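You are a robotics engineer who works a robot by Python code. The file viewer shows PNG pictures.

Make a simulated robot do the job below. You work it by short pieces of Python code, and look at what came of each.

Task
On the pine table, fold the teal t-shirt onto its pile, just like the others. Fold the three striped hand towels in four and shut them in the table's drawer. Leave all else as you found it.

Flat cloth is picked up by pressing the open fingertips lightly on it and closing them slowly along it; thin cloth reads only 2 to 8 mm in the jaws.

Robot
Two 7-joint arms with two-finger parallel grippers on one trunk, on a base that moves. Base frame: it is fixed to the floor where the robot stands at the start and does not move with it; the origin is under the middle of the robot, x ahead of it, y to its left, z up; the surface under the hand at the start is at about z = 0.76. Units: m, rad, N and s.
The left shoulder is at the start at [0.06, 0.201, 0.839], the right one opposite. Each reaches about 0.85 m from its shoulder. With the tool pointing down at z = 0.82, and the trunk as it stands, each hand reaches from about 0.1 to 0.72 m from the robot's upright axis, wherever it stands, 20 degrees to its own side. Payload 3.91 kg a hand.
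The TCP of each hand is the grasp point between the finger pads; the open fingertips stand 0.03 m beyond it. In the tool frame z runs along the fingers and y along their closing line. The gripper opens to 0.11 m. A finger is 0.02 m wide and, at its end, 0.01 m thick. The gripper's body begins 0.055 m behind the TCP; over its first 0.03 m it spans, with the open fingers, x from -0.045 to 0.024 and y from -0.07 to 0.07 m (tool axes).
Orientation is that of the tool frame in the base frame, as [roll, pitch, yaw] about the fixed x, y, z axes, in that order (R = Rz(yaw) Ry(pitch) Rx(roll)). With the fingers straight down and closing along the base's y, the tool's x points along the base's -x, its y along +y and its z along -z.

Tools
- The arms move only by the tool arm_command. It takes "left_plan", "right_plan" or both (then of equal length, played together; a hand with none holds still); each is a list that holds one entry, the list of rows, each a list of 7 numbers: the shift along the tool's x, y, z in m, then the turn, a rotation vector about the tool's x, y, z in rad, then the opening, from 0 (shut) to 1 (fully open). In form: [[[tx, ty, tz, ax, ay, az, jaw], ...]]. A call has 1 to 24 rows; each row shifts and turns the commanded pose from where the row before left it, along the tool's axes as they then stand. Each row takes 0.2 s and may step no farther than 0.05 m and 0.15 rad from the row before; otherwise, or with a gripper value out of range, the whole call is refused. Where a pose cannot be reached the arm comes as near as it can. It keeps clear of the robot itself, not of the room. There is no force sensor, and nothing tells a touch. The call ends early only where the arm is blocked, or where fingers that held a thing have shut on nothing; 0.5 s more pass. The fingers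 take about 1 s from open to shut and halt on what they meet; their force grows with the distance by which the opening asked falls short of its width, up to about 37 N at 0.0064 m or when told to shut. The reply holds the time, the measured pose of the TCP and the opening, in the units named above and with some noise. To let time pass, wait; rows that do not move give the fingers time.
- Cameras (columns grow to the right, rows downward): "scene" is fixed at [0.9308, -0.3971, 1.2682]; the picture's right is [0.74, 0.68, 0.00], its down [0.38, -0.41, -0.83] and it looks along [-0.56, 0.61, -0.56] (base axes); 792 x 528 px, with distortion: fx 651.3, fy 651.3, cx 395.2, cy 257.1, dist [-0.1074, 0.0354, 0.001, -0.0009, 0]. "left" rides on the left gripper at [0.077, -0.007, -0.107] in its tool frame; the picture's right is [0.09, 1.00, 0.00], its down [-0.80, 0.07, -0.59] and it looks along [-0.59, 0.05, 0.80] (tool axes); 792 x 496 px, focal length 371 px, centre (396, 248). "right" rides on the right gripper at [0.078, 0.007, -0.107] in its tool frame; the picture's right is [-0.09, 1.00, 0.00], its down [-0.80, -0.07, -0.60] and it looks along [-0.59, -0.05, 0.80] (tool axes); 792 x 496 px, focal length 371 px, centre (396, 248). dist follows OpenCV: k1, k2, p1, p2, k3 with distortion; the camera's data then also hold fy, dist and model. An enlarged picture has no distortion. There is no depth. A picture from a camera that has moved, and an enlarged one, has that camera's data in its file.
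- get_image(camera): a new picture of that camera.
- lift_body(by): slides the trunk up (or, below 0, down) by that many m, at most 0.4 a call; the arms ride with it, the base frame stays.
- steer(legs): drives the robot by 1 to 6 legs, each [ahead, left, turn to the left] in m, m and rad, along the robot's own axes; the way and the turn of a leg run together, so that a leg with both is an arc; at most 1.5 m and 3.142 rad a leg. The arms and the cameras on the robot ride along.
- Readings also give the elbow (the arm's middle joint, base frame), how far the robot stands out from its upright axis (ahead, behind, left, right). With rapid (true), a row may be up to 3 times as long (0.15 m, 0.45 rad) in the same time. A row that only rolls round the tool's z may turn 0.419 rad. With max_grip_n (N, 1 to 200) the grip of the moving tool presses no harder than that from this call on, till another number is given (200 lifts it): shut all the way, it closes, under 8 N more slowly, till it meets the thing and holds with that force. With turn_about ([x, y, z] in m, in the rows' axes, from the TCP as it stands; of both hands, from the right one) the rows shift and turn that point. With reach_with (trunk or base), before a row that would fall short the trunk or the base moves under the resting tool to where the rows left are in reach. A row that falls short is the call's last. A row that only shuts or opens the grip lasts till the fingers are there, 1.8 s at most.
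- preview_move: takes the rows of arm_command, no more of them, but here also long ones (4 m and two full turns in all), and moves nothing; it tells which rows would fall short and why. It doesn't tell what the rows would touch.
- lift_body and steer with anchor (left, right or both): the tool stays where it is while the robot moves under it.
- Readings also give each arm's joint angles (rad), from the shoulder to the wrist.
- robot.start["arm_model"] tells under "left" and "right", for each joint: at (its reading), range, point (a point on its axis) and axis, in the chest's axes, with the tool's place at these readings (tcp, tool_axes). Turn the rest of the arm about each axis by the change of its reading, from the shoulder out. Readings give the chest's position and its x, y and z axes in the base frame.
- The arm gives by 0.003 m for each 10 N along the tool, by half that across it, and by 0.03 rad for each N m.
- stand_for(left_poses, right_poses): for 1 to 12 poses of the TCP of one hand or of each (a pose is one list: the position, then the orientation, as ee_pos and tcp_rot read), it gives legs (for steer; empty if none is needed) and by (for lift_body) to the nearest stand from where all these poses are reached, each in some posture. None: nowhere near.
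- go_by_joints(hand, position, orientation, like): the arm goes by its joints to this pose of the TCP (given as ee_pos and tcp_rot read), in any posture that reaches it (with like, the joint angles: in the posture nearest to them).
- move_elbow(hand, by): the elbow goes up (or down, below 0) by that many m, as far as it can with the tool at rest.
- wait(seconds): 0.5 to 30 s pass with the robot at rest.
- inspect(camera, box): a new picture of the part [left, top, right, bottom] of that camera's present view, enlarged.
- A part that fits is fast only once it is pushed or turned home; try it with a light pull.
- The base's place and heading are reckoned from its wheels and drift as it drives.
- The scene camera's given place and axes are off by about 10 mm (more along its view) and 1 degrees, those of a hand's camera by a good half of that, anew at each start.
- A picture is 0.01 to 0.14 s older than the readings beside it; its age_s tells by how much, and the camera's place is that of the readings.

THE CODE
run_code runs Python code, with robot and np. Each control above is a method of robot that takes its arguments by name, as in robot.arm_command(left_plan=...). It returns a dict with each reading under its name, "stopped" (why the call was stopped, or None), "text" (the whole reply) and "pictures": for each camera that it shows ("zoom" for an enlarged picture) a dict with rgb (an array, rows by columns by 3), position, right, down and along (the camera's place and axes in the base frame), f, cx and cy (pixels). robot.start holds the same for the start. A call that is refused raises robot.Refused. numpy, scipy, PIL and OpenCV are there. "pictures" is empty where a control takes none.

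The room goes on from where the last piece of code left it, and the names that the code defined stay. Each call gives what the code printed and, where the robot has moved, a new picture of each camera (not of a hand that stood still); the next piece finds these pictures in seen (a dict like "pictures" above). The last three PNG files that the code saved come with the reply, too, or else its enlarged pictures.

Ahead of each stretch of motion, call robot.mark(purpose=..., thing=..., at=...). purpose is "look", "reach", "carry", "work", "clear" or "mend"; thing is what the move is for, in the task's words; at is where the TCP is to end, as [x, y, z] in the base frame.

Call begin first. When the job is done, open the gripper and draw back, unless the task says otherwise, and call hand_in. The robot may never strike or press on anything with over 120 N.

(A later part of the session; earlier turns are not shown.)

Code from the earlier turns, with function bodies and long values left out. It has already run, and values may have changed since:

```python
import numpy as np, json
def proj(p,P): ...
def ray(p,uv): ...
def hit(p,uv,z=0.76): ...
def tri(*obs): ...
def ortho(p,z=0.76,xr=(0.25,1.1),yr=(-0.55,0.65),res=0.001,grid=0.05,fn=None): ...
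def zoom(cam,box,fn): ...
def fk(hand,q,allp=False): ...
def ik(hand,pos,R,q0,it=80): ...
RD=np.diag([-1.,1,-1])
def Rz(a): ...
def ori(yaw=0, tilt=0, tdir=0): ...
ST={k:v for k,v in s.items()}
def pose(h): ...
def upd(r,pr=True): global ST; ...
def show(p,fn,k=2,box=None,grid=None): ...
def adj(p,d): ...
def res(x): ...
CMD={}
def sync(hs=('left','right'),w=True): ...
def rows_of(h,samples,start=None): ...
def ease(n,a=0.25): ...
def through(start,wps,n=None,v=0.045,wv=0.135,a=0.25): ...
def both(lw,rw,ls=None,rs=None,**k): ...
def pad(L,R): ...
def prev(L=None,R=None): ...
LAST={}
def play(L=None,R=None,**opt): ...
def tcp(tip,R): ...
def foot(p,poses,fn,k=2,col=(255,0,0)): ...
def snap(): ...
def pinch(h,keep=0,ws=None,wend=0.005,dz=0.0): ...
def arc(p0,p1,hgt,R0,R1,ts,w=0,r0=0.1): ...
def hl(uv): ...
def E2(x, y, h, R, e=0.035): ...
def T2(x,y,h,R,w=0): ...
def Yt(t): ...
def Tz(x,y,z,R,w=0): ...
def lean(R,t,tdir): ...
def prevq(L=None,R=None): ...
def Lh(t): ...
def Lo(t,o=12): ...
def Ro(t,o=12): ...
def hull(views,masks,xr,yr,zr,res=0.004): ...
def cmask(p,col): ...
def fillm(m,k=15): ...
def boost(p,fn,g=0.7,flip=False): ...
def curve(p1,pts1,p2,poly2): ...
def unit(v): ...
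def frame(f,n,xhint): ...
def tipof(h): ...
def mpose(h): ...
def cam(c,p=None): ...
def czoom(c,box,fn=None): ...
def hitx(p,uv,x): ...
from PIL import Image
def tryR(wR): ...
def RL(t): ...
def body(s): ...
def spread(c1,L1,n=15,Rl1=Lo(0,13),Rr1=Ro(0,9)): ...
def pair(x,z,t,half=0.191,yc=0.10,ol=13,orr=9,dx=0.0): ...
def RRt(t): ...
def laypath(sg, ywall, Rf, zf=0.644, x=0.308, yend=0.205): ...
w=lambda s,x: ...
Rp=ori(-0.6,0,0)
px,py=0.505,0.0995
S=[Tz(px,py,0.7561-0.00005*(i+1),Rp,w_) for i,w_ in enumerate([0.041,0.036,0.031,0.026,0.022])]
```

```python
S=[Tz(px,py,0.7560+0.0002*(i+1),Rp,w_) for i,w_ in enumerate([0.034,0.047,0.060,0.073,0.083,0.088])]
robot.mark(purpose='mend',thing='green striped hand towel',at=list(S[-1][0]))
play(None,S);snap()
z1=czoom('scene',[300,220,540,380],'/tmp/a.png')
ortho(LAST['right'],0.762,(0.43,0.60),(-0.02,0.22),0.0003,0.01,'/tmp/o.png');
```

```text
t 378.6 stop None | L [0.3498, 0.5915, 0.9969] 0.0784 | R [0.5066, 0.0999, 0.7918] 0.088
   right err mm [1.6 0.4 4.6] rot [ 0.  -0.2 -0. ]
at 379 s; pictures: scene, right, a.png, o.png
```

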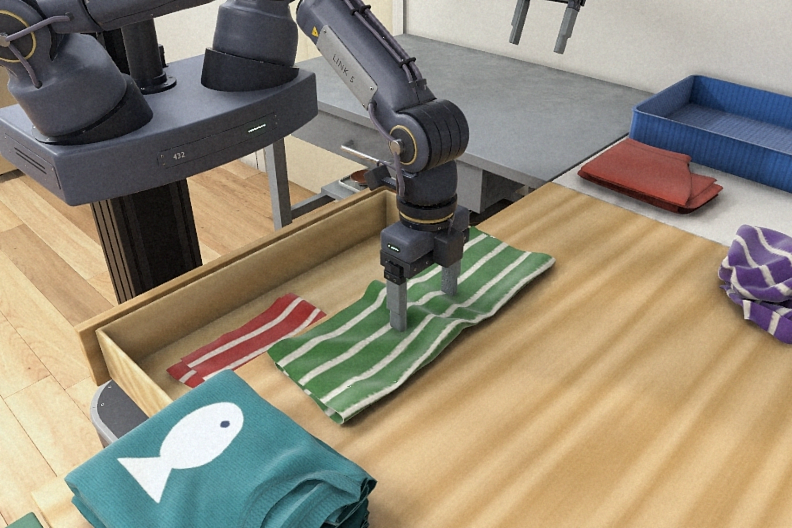

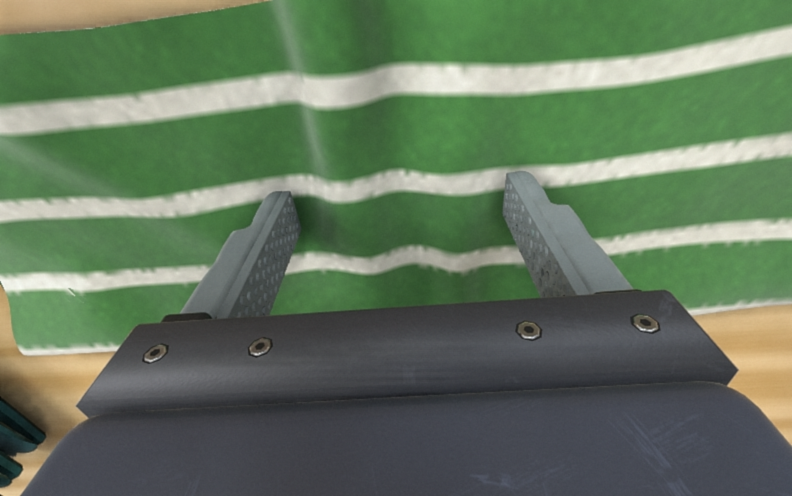

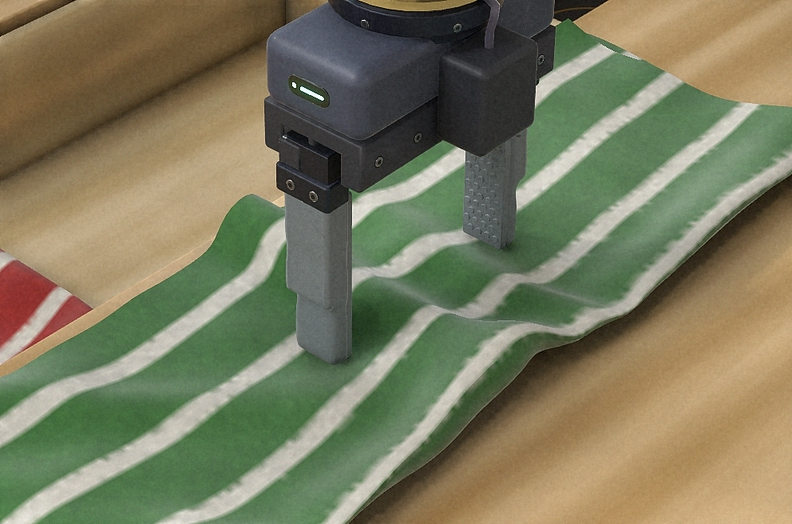

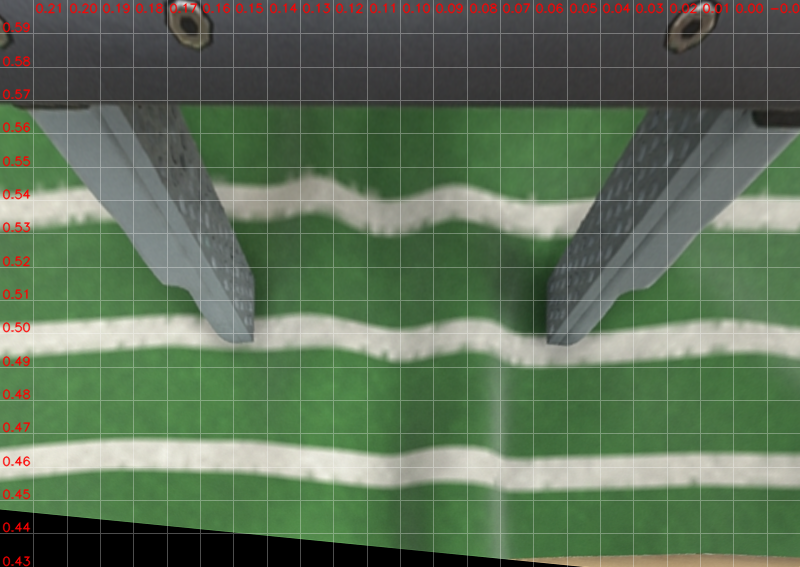

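```python
py2=0.094
S=[Tz(px,py,0.767,Rp,0.088),Tz(px,py-0.002,0.777,Rp,0.08),Tz(px,py2,0.778,Rp,0.057),Tz(px,py2,0.778,Rp,0.057),Tz(px,py2,0.778,Rp,0.057),Tz(px,py2,0.764,Rp,0.057),Tz(px,py2,0.7563,Rp,0.057)]
S+=[Tz(px,py2,0.7563-0.00005*(i+1),Rp,w_) for i,w_ in enumerate([0.052,0.047,0.042,0.037,0.032,0.027,0.022])]
robot.mark(purpose='work',thing='green striped hand towel',at=list(S[-1][0]))
play(None,S);snap()
z1=czoom('scene',[340,240,500,350],'/tmp/a.png');z2=czoom('left',[400,200,560,310],'/tmp/b.png')
```

```text
t 383.2 stop None | L [0.3499, 0.5914, 0.9968] 0.0784 | R [0.5067, 0.0937, 0.792] 0.0214
   right err mm [ 1.7 -0.3  6. ] rot [-0.1  0.1  0.2]
at 383 s; pictures: scene, right, a.png, b.png
```

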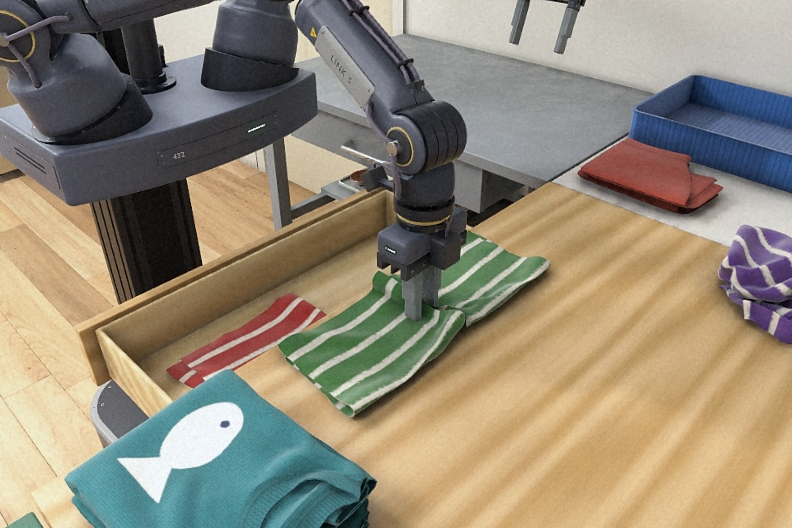

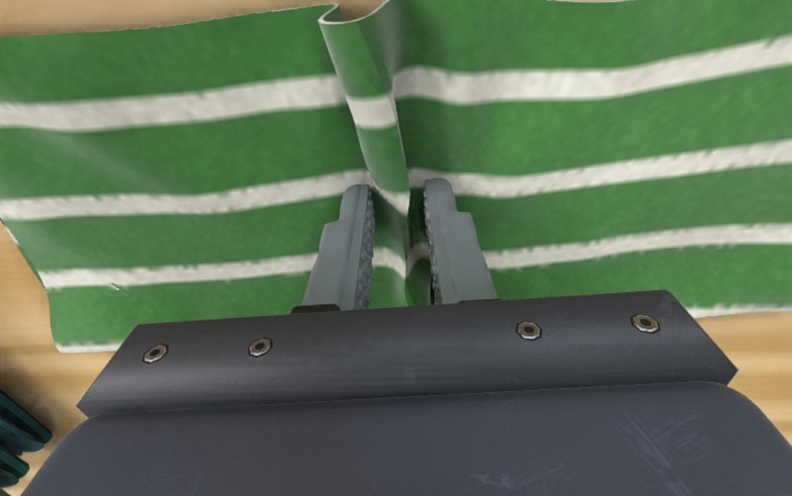

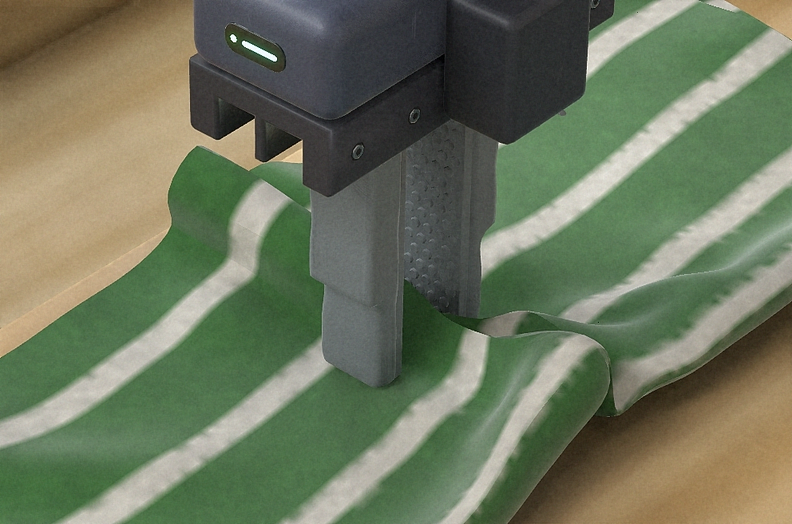

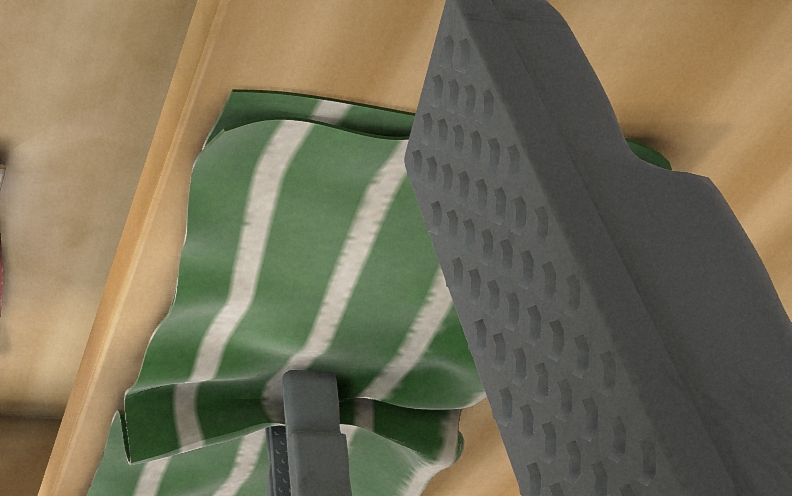

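```python
S=[Tz(px,py2,0.7562,Rp,0.017),Tz(px,py2,0.7566,Rp,0.0125),Tz(px,py2,0.758,Rp,0),Tz(px,py2,0.7581,Rp,0)]
play(None,S);snap()
z1=czoom('scene',[340,240,500,350],'/tmp/a.png')
```

```text
t 384.7 stop None | L [0.3494, 0.5913, 0.9966] 0.0784 | R [0.506, 0.0949, 0.7924] 0.0046
   right err mm [1.  0.9 4.3] rot [-0.1 -0.2 -0.3]
at 385 s; pictures: scene, right, a.png
```

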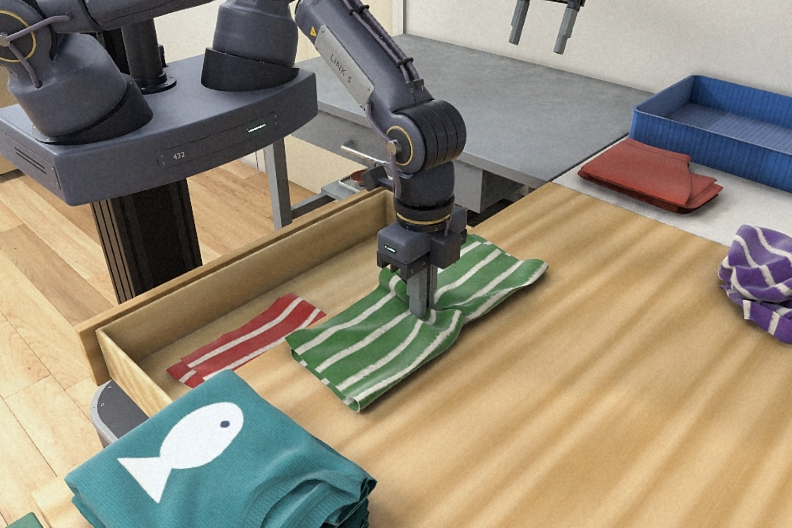

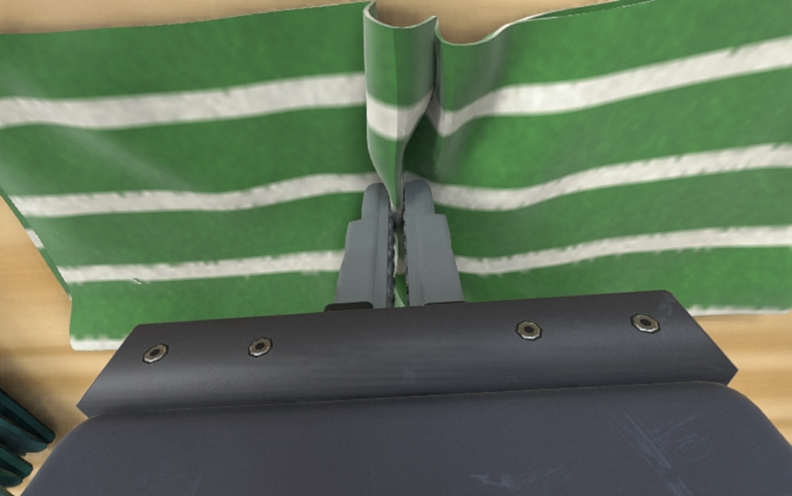

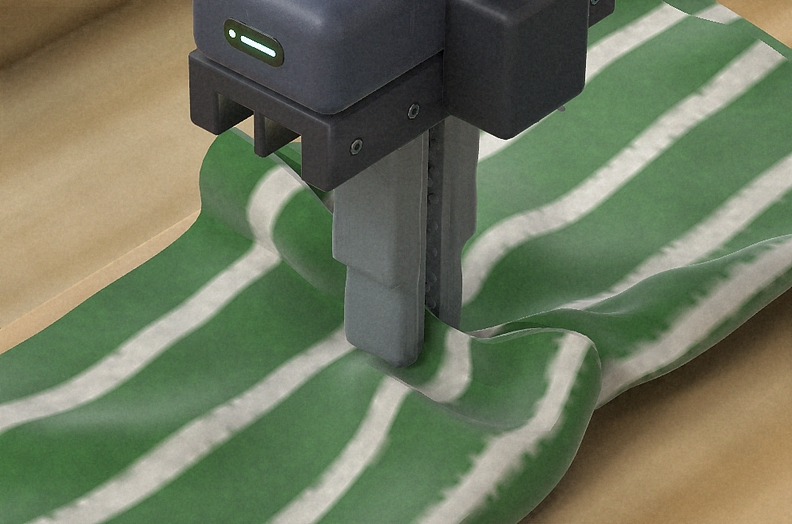

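```python
S=through(CMD['right'],[Tz(px,py2,0.86,Rp),Tz(0.49,0.11,0.955,Rp),Tz(0.41,0.25,0.985,RD),Tz(0.33,0.38,0.965,RD),Tz(0.308,0.43,0.94,RD)],v=0.034)
print(len(S),prevq(None,S[:24]))
robot.mark(purpose='carry',thing='green striped hand towel',at=list(S[-1][0]))
play(None,S);robot.wait(seconds=0.8);snap()
z1=czoom('scene',[380,20,560,240],'/tmp/a.png');Image.fromarray(LAST['left']['rgb']).save('/tmp/b.png')
```

```text
20 every row is in reach
t 389.8 stop None | L [0.3495, 0.5913, 0.9965] 0.0784 | R [0.3088, 0.4299, 0.9724] 0.0043
   right err mm [ 0.8 -0.1  2.4] rot [0.1 0.2 0.1]
at 391 s; pictures: scene, right, a.png, b.png
```

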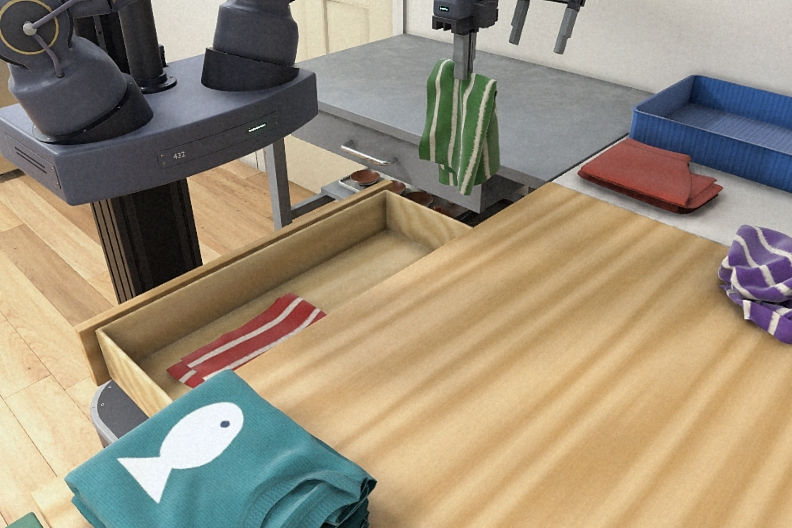

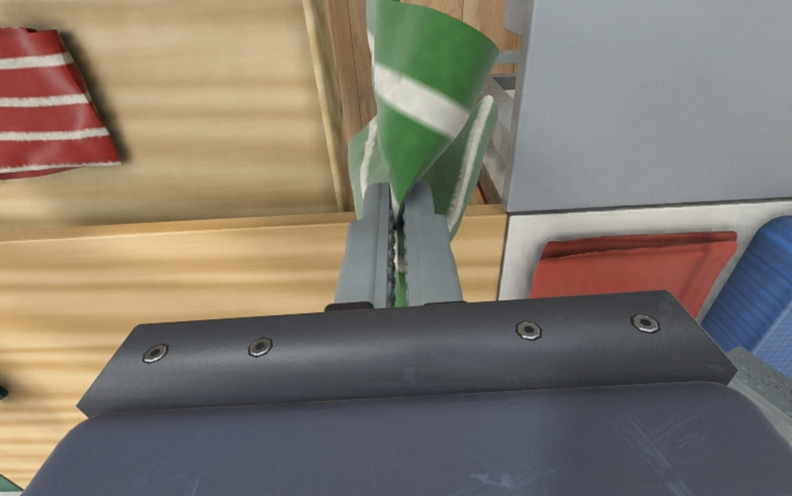

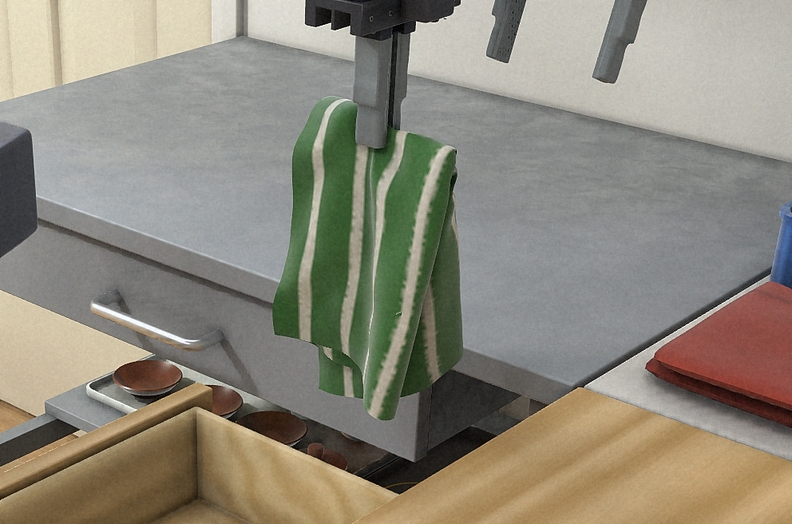

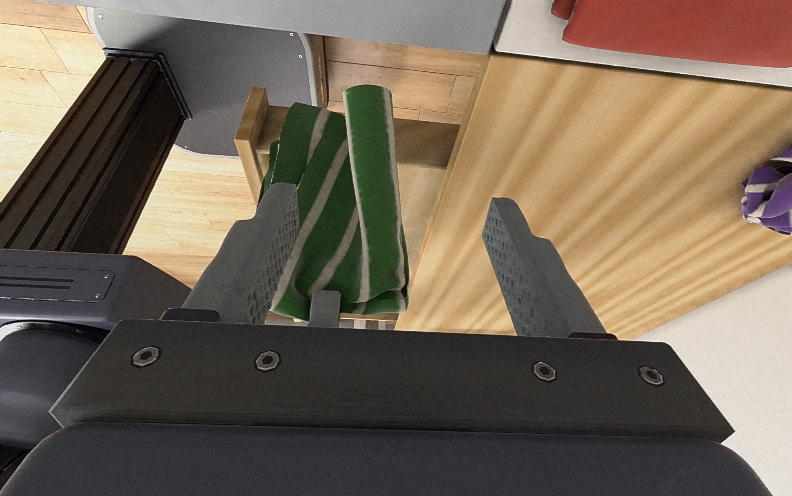

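```python
Lp,Rp_=LAST['left'],LAST['right']
zl=czoom('left',[240,70,440,330],'/tmp/b.png');zr=czoom('right',[320,0,520,250],'/tmp/c.png');zs=czoom('scene',[410,50,520,205],'/tmp/a.png')
print('tube +y',tri((Lp,(367,88)),(Rp_,(487,98))),tri((Lp,(367,88)),(z1,(458,365))))
print('near corner +y half',tri((Lp,(297,103)),(z1,(320,389))))
print('near corner -y half',np.round(hitx(z1,(275,334),0.25),3),'tube -y',tri((z1,(380,420)),(Rp_,(352,143))))
print('wall top in/out',np.round(hit(Rp_,(315,80),0.722),3),np.round(hit(Rp_,(326,80),0.722),3),'steel',np.round(hit(Rp_,(520,100),0.755),3),'table edge',np.round(hit(Rp_,(200,225),0.756),3),'red fold',np.round(hit(Rp_,(121,162),0.655),3),np.round(hit(Rp_,(55,28),0.655),3))
```

```text
tube +y (array([0.3225, 0.4993, 0.7699]), [0.0069, 0.0069]) (array([0.3323, 0.4943, 0.7634]), [0.0042, 0.0042])
near corner +y half (array([0.2506, 0.4408, 0.7306]), [0.0045, 0.0045])
near corner -y half [0.25  0.381 0.8  ] tube -y (array([0.3464, 0.3868, 0.7605]), [0.0001, 0.0001])
wall top in/out [0.3   0.357 0.722] [0.301 0.367 0.722] steel [0.324 0.532 0.755] table edge [0.421 0.217 0.756] red fold [0.383 0.089 0.655] [0.243 0.096 0.655]
at 391 s; pictures: b.png, c.png, a.png
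```

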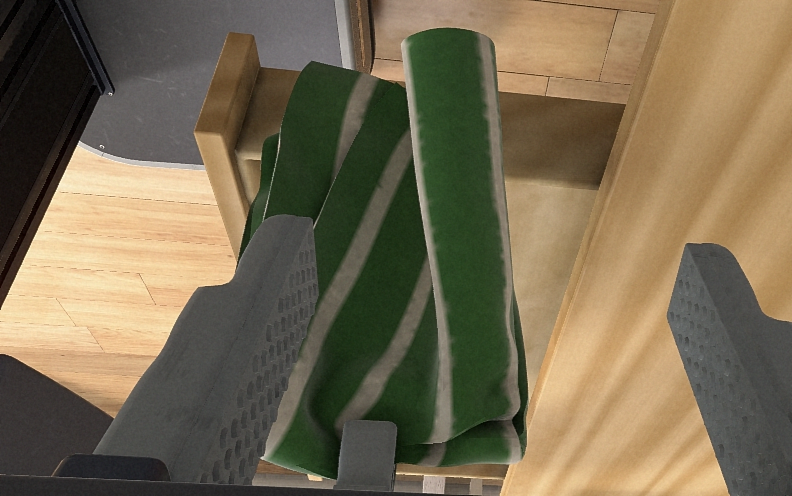

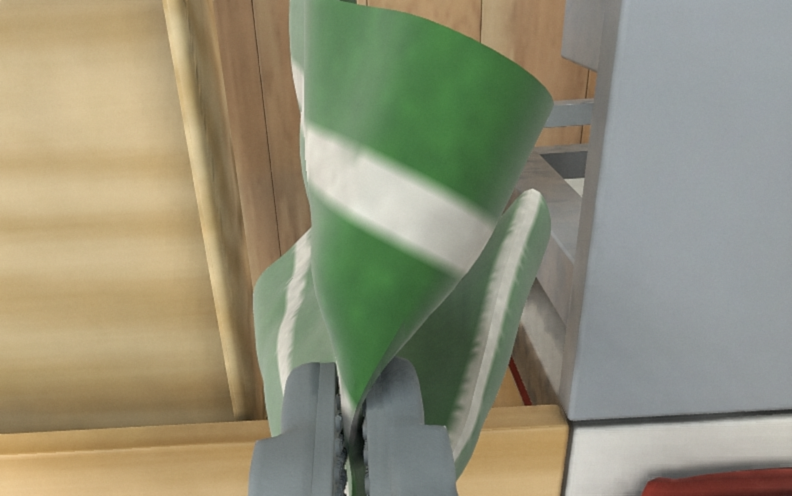

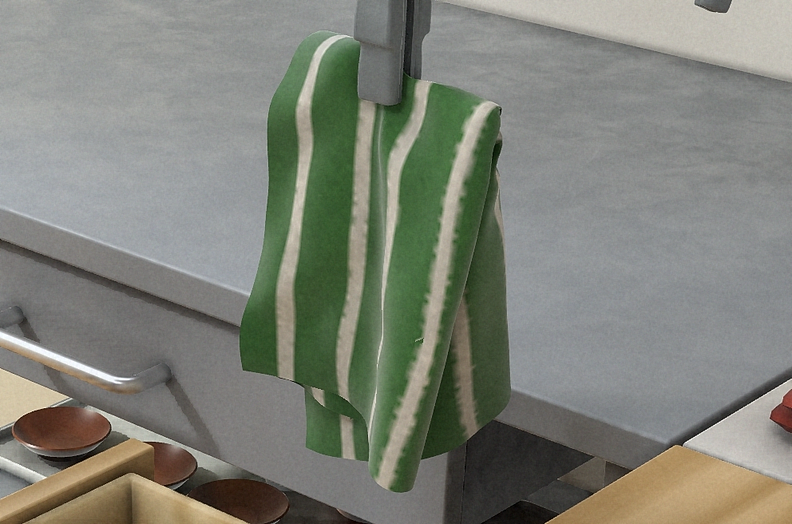

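```python
xg=0.312
W=[Tz(xg,0.43,0.88,RRt(0)),Tz(xg,0.385,0.862,RRt(2)),Tz(xg,0.32,0.84,RRt(9)),Tz(xg,0.27,0.818,RRt(15)),Tz(xg,0.232,0.797,RRt(21)),Tz(xg,0.203,0.78,RRt(26))]
S=through(CMD['right'],W,v=0.022,wv=0.1);print(len(S),prevq(None,S))
robot.mark(purpose='carry',thing='green striped hand towel',at=list(S[-1][0]))
play(None,S);snap()
z1=czoom('scene',[290,130,490,290],'/tmp/a.png');zl=czoom('left',[240,120,470,290],'/tmp/b.png')
```

```text
17 every row is in reach
t 395.3 stop None | L [0.3496, 0.5913, 0.9964] 0.0784 | R [0.3126, 0.1898, 0.8081] 0.0042
   right err mm [ 0.6 -0.   1.1] rot [-0.1  0.  -0.3]
at 395 s; pictures: scene, right, a.png, b.png
```

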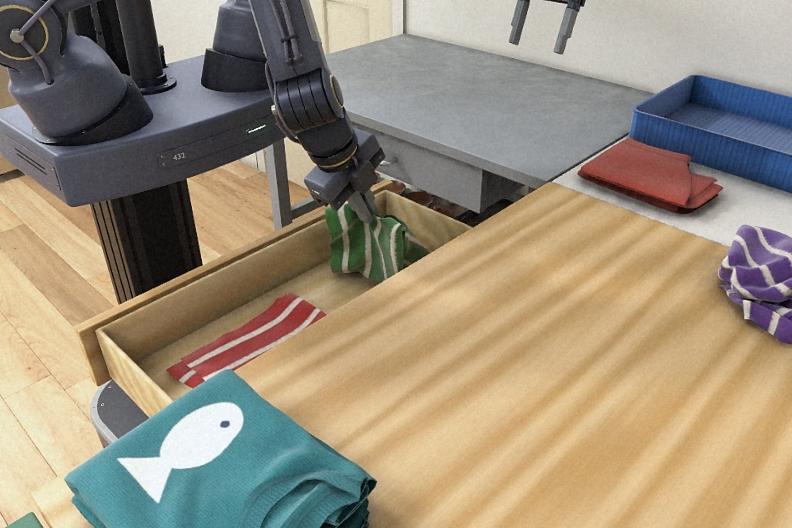

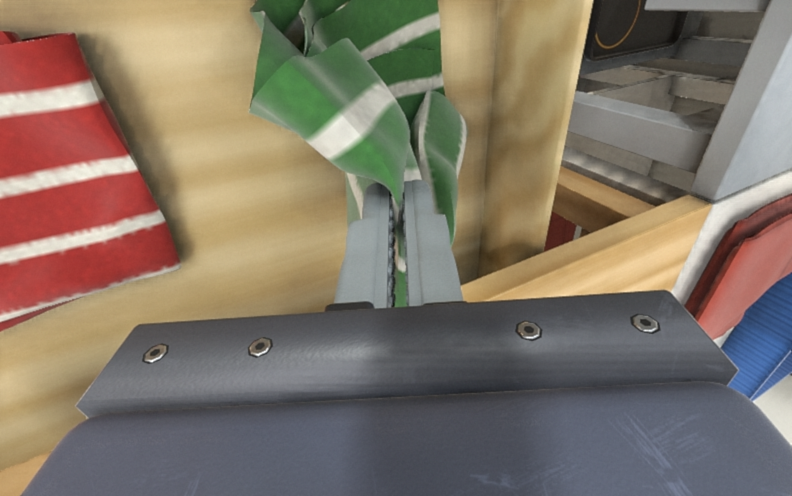

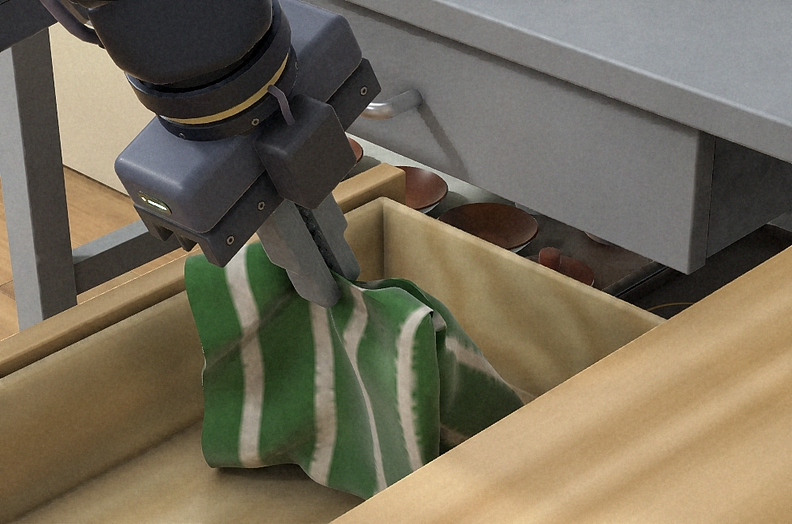

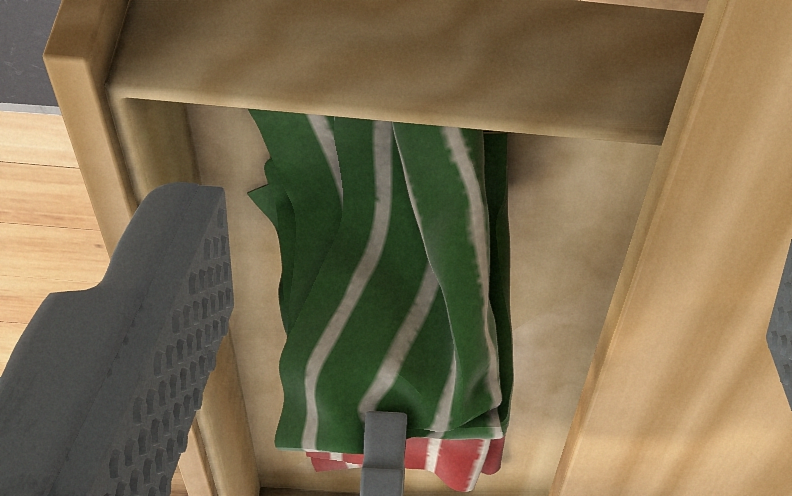

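```python
Rp_=LAST['right']
zr=czoom('right',[230,0,510,250],'/tmp/c.png')
print('lower near',tri((z1,(210,466)),(zl,(247,192))),np.round(hit(z1,(210,466),0.65),3),np.round(hit(zl,(247,192),0.65),3),np.round(hit(Rp_,(253,13),0.65),3))
print('upper end',np.round(hit(Rp_,(440,20),0.65),3),np.round(hit(Rp_,(442,80),0.65),3),'wall floor',np.round(hit(Rp_,(490,60),0.644),3))
```

```text
lower near (array([0.2165, 0.2006, 0.6361]), [0.0031, 0.0031]) [0.228 0.188 0.65 ] [0.223 0.22  0.65 ] [0.245 0.183 0.65 ]
upper end [0.263 0.305 0.65 ] [0.302 0.305 0.65 ] wall floor [0.297 0.354 0.644]
at 395 s; pictures: c.png
```

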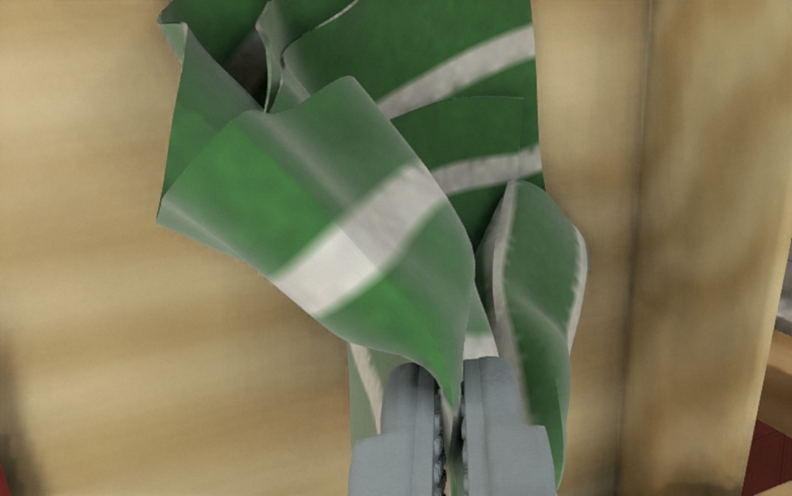

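```python
W=[Tz(xg,0.165,0.745,RRt(33)),Tz(xg,0.138,0.70,RRt(40)),Tz(xg,0.128,0.672,RRt(43))]
S=through(CMD['right'],W,v=0.022,wv=0.1);print(len(S),prevq(None,S))
robot.mark(purpose='carry',thing='green striped hand towel',at=list(S[-1][0]))
play(None,S);snap()
z1=czoom('scene',[290,170,470,310],'/tmp/a.png');zl=czoom('left',[260,140,450,270],'/tmp/b.png');zr=czoom('right',[280,0,640,300],'/tmp/c.png')
```

```text
8 every row is in reach
t 397.5 stop None | L [0.3495, 0.5914, 0.9965] 0.0784 | R [0.3125, 0.108, 0.6954] 0.0042
   right err mm [0.5 0.5 1.5] rot [ 0.2 -0.  -0.2]
at 397 s; pictures: scene, right, a.png, b.png, c.png
```

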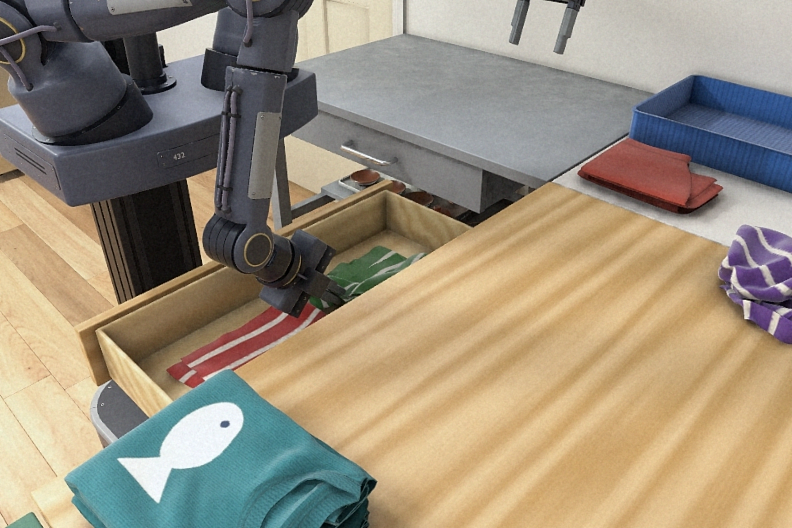

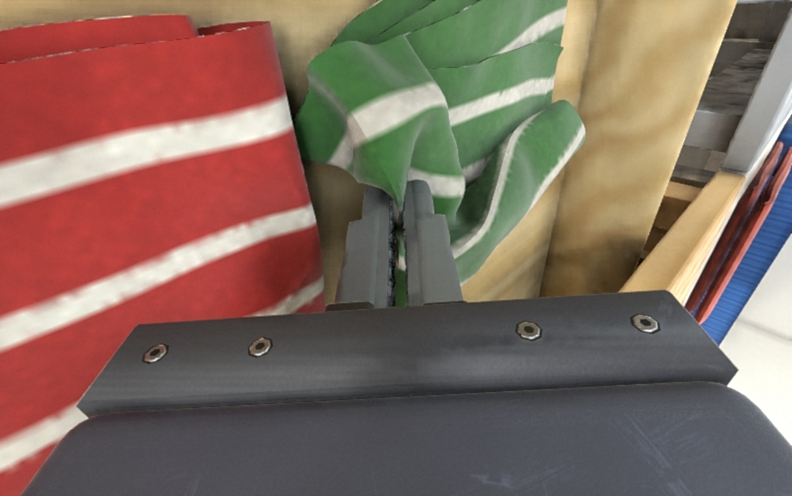

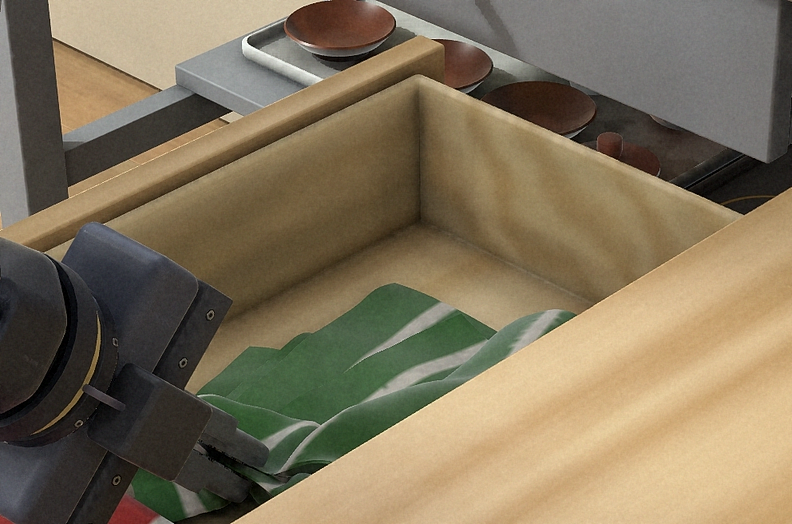

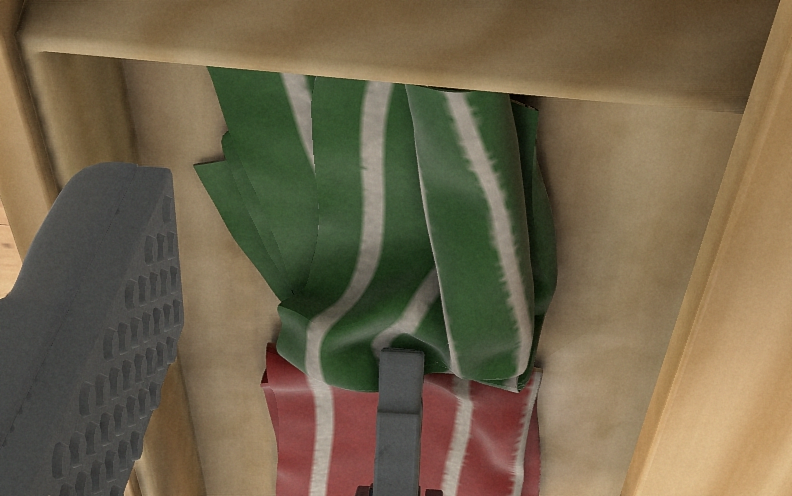

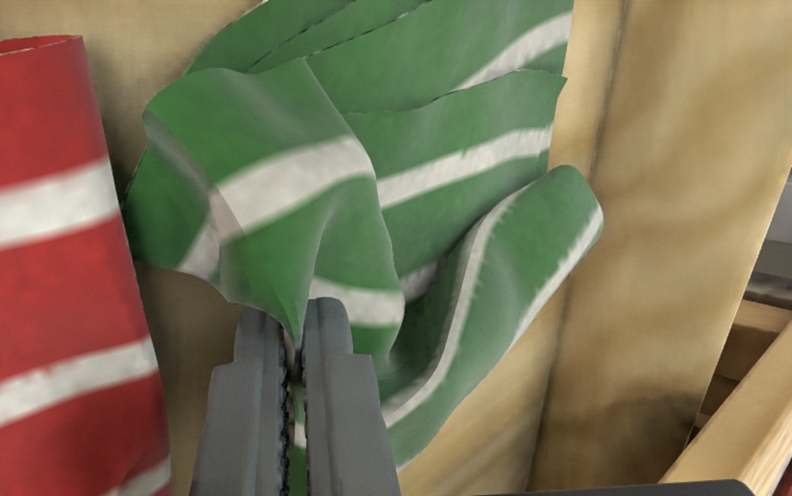

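```python
W=[Tz(xg,0.16,0.75,lean(RRt(28),8,0)),Tz(xg+0.003,0.20,0.85,lean(RRt(10),20,0)),Tz(0.34,0.22,0.95,lean(RD,28,0)),Tz(0.37,0.22,1.03,lean(RD,28,0))]
S=through(CMD['right'],W,v=0.04);print(len(S),prevq(None,S))
robot.mark(purpose='mend',thing='green striped hand towel',at=list(S[-1][0]))
play(None,S);robot.wait(seconds=0.8);snap()
z1=czoom('scene',[330,0,510,220],'/tmp/a.png');zl=czoom('left',[260,180,520,340],'/tmp/b.png')
```

```text
12 every row is in reach
t 400.7 stop None | L [0.3496, 0.5913, 0.9965] 0.0784 | R [0.3568, 0.2201, 1.0583] 0.0041
   right err mm [0.9 0.1 1.8] rot [-0.2  0.1 -0. ]
at 402 s; pictures: scene, right, a.png, b.png
```

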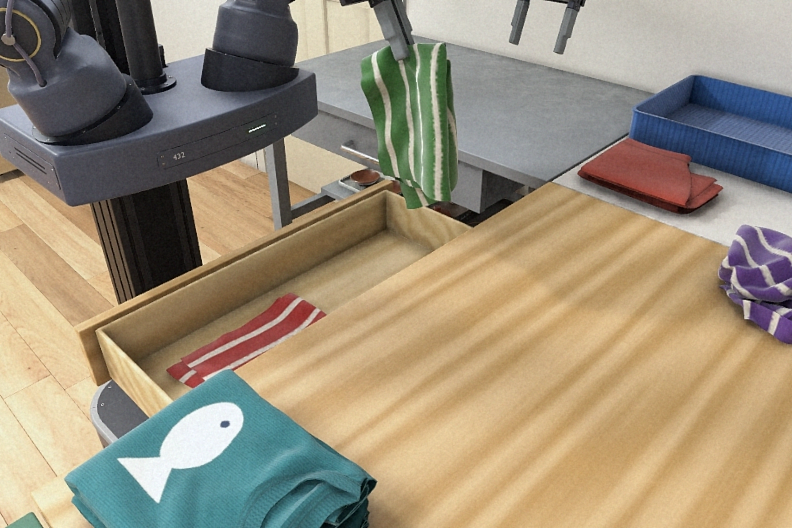

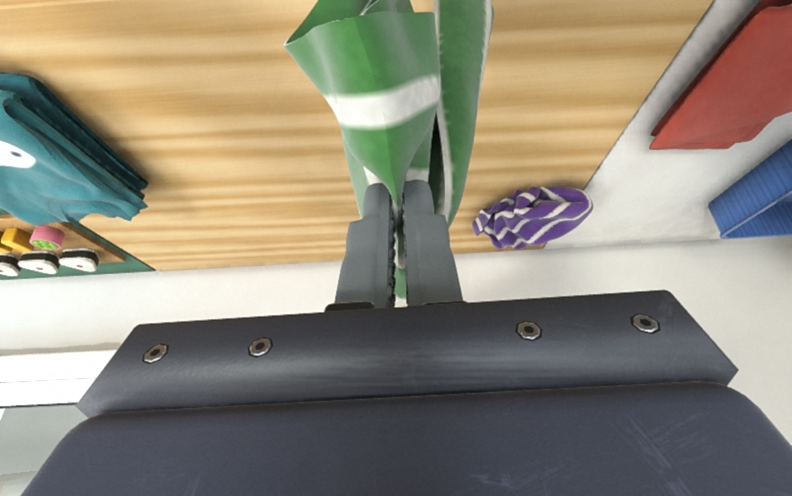

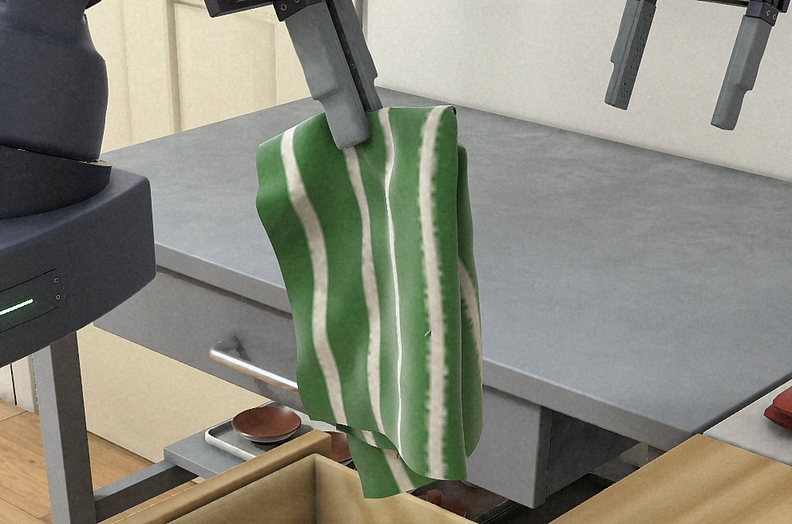

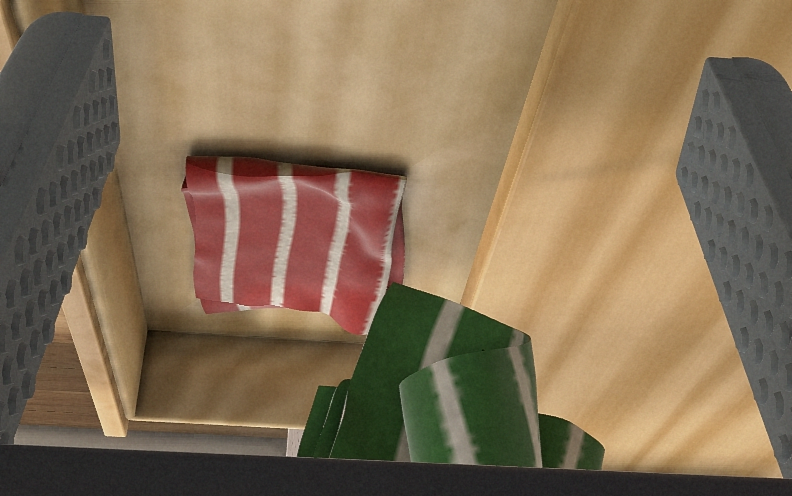

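```python
D=tri((z1,(363,498)),(zl,(393,282)));s1=tri((z1,(408,491)),(zl,(453,304)));print(D,s1)
d=s1[0]-D[0];print(np.degrees(np.arctan2(d[1],d[0])),np.degrees(np.arcsin(d[2]/np.linalg.norm(d))))
print({k:v for k,v in ST.items() if 'allow' in k})
```

```text
(array([0.3664, 0.2236, 0.8063]), [0.003, 0.003]) (array([0.3954, 0.2316, 0.8196]), [0.0017, 0.0017])
15.479481048654673 23.9087660082164
{"left joints allow a turn about the tool's z of": [1.222, -5.585], "right joints allow a turn about the tool's z of": [5.061, -1.396]}
at 402 s; pictures: none, as the robot has not moved
```

```python
Rb=ori(-78,98,-78);f=Rb[:,2]
SL,SR=both([Tz(0.355,0.40,1.0,ori(-84,60,-84),0.05),Tz(0.368,0.205,1.02,Rb,0.036)],[Tz(0.39,0.05,1.23,ori(-80,4,-80))],v=0.04)
print(len(SL),prevq(SL,SR))
robot.mark(purpose='mend',thing='green striped hand towel',at=list(SL[-1][0]))
play(SL,SR);robot.wait(seconds=1.2);snap()
a=czoom('scene',[250,0,430,130],'/tmp/a.png');b=czoom('left',[270,30,530,250],'/tmp/b.png')
```

```text
13 every row is in reach
t 405.8 stop None | L [0.3621, 0.2347, 1.0156] 0.0354 | R [0.3902, 0.0526, 1.262] 0.004
   left err mm [ 0.3  0.6 -0.2] rot [ 0.1  0.1 -0.1]
   right err mm [0.6 0.5 2.1] rot [-0.1  0.  -0.1]
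at 407 s; pictures: scene, right, left, a.png, b.png
```

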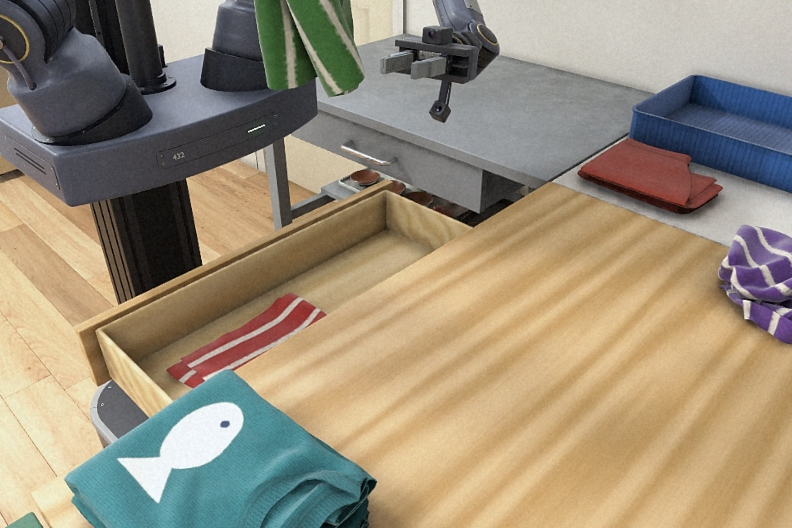

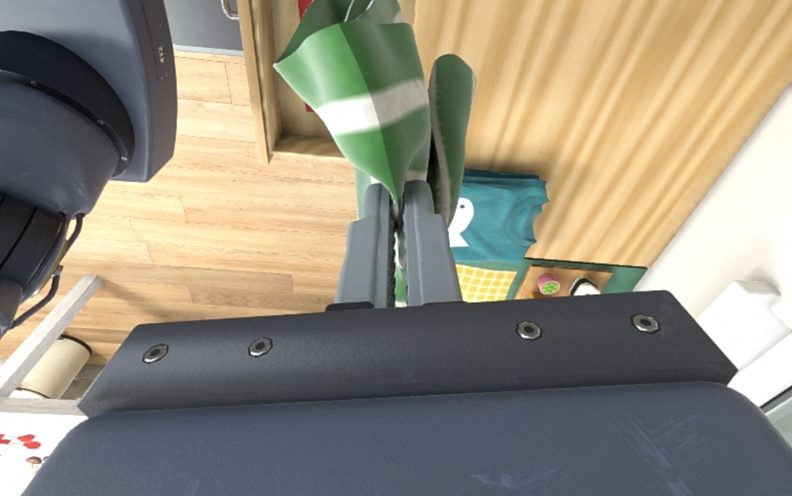

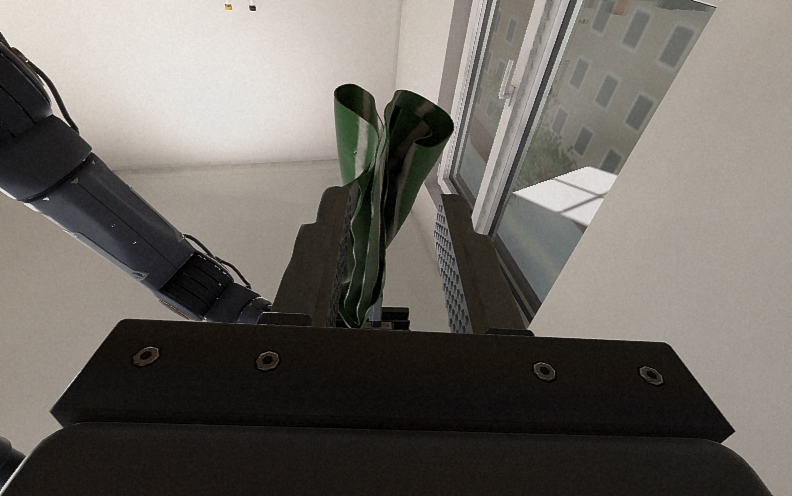

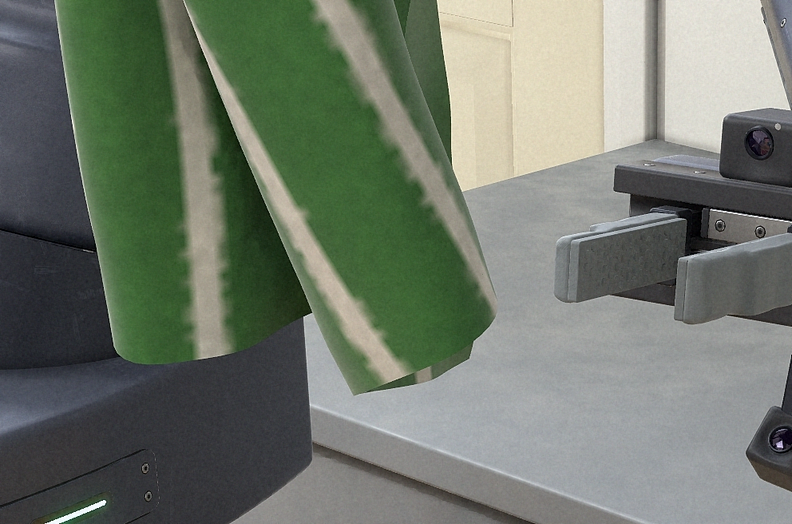

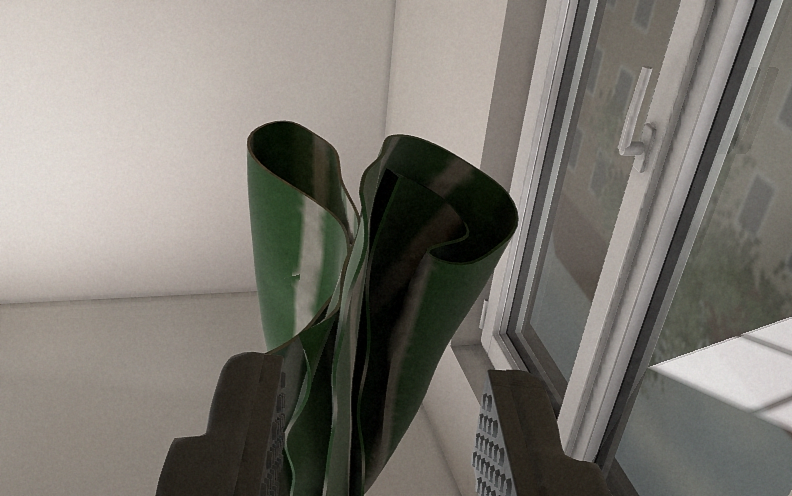

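```python
b2=czoom('left',[325,75,465,215]);im=b2['rgb'].astype(np.float32)/255
Image.fromarray((np.clip(im*2.2,0,1)**0.7*255).astype(np.uint8)).save('/tmp/b.png')
a2=czoom('scene',[300,45,385,101],'/tmp/a.png');print(b2['rgb'].shape)
```

```text
(496, 792, 3)
at 407 s; pictures: b.png, a.png
```

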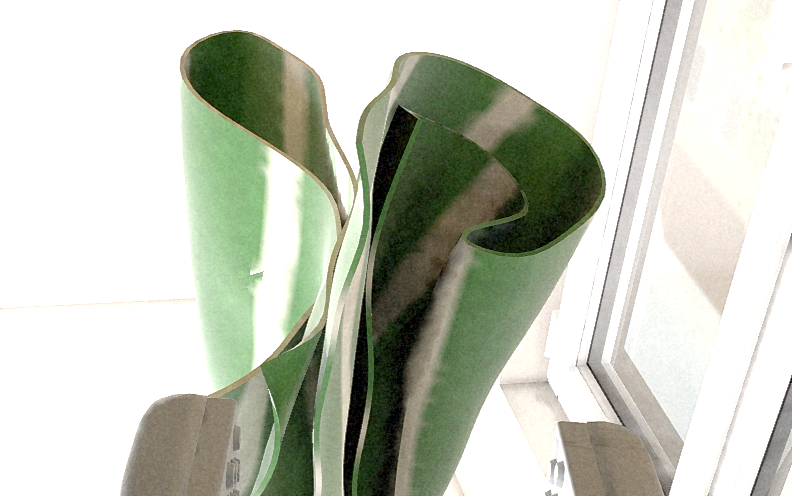

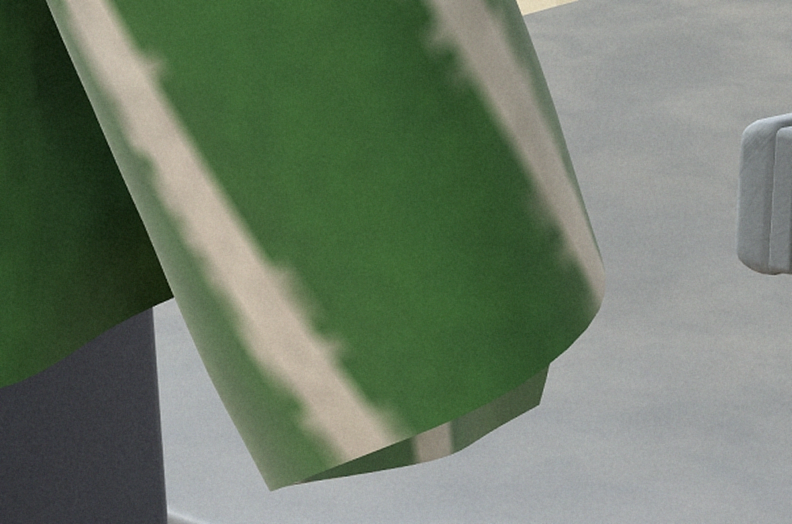

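```python
D=tri((a2,(540,404)),(b2,(361,143)));s1=tri((a2,(435,460)),(b2,(402,57)));s2=tri((a2,(272,490)),(b2,(590,150)));t_=tri((a2,(603,300)),(b2,(467,240)))
print(D,s1,s2,t_)
d=s1[0]-D[0];print(np.degrees(np.arctan2(d[1],d[0])),np.degrees(np.arcsin(d[2]/np.linalg.norm(d))))
for nm,uv in (('C',(420,118)),('other inner',(268,362)),('other mid',(335,260)),('other mid2',(355,195))):
    print(nm,[np.round(hit(b2,uv,z),3) for z in (1.02,1.035,1.05)])
print('scene other half edge',[np.round(hitx(a2,(170,297),x),3) for x in (0.37,0.385)])
```

```text
(array([0.3806, 0.1193, 1.0189]), [0.0, 0.0]) (array([0.394 , 0.0878, 1.02  ]), [0.0024, 0.0024]) (array([ 0.4701, -0.0008,  1.0679]), [0.0085, 0.0085]) (array([0.4035, 0.11  , 1.0406]), [0.0011, 0.0011])
-66.98394032352502 1.8318548053132098
C [array([0.393, 0.108, 1.02 ]), array([0.402, 0.074, 1.035]), array([0.411, 0.04 , 1.05 ])]
other inner [array([0.357, 0.18 , 1.02 ]), array([0.36 , 0.157, 1.035]), array([0.364, 0.135, 1.05 ])]
other mid [array([0.37 , 0.155, 1.02 ]), array([0.376, 0.128, 1.035]), array([0.381, 0.102, 1.05 ])]
other mid2 [array([0.377, 0.135, 1.02 ]), array([0.383, 0.106, 1.035]), array([0.39 , 0.076, 1.05 ])]
scene other half edge [array([0.37 , 0.067, 1.043]), array([0.385, 0.055, 1.049])]
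at 407 s; pictures: none, as the robot has not moved
```

```python
Rb=ori(-71,100,-71);f=Rb[:,2];g=np.array([0.3885,0.0955,1.0285])
SL=through(CMD['left'],[Tz(*(g-0.055*f),Rb,0.03),Tz(*g,Rb,0.03)],v=0.028)
print(len(SL),prevq(SL))
robot.mark(purpose='mend',thing='green striped hand towel',at=list(SL[-1][0]))
p,R,w_=SL[-1]
play(SL+[(p,R,0)]);snap()
b2=czoom('left',[300,80,500,260]);im=b2['rgb'].astype(np.float32)/255
Image.fromarray((np.clip(im*2.0,0,1)**0.7*255).astype(np.uint8)).save('/tmp/b.png')
```

```text
5 every row is in reach
t 409.1 stop None | L [0.3795, 0.1239, 1.0233] 0.0019 | R [0.3902, 0.0524, 1.2618] 0.004
   left err mm [0.6 0.5 0. ] rot [-0.1  0.  -0.1]
at 409 s; pictures: scene, left, b.png
```

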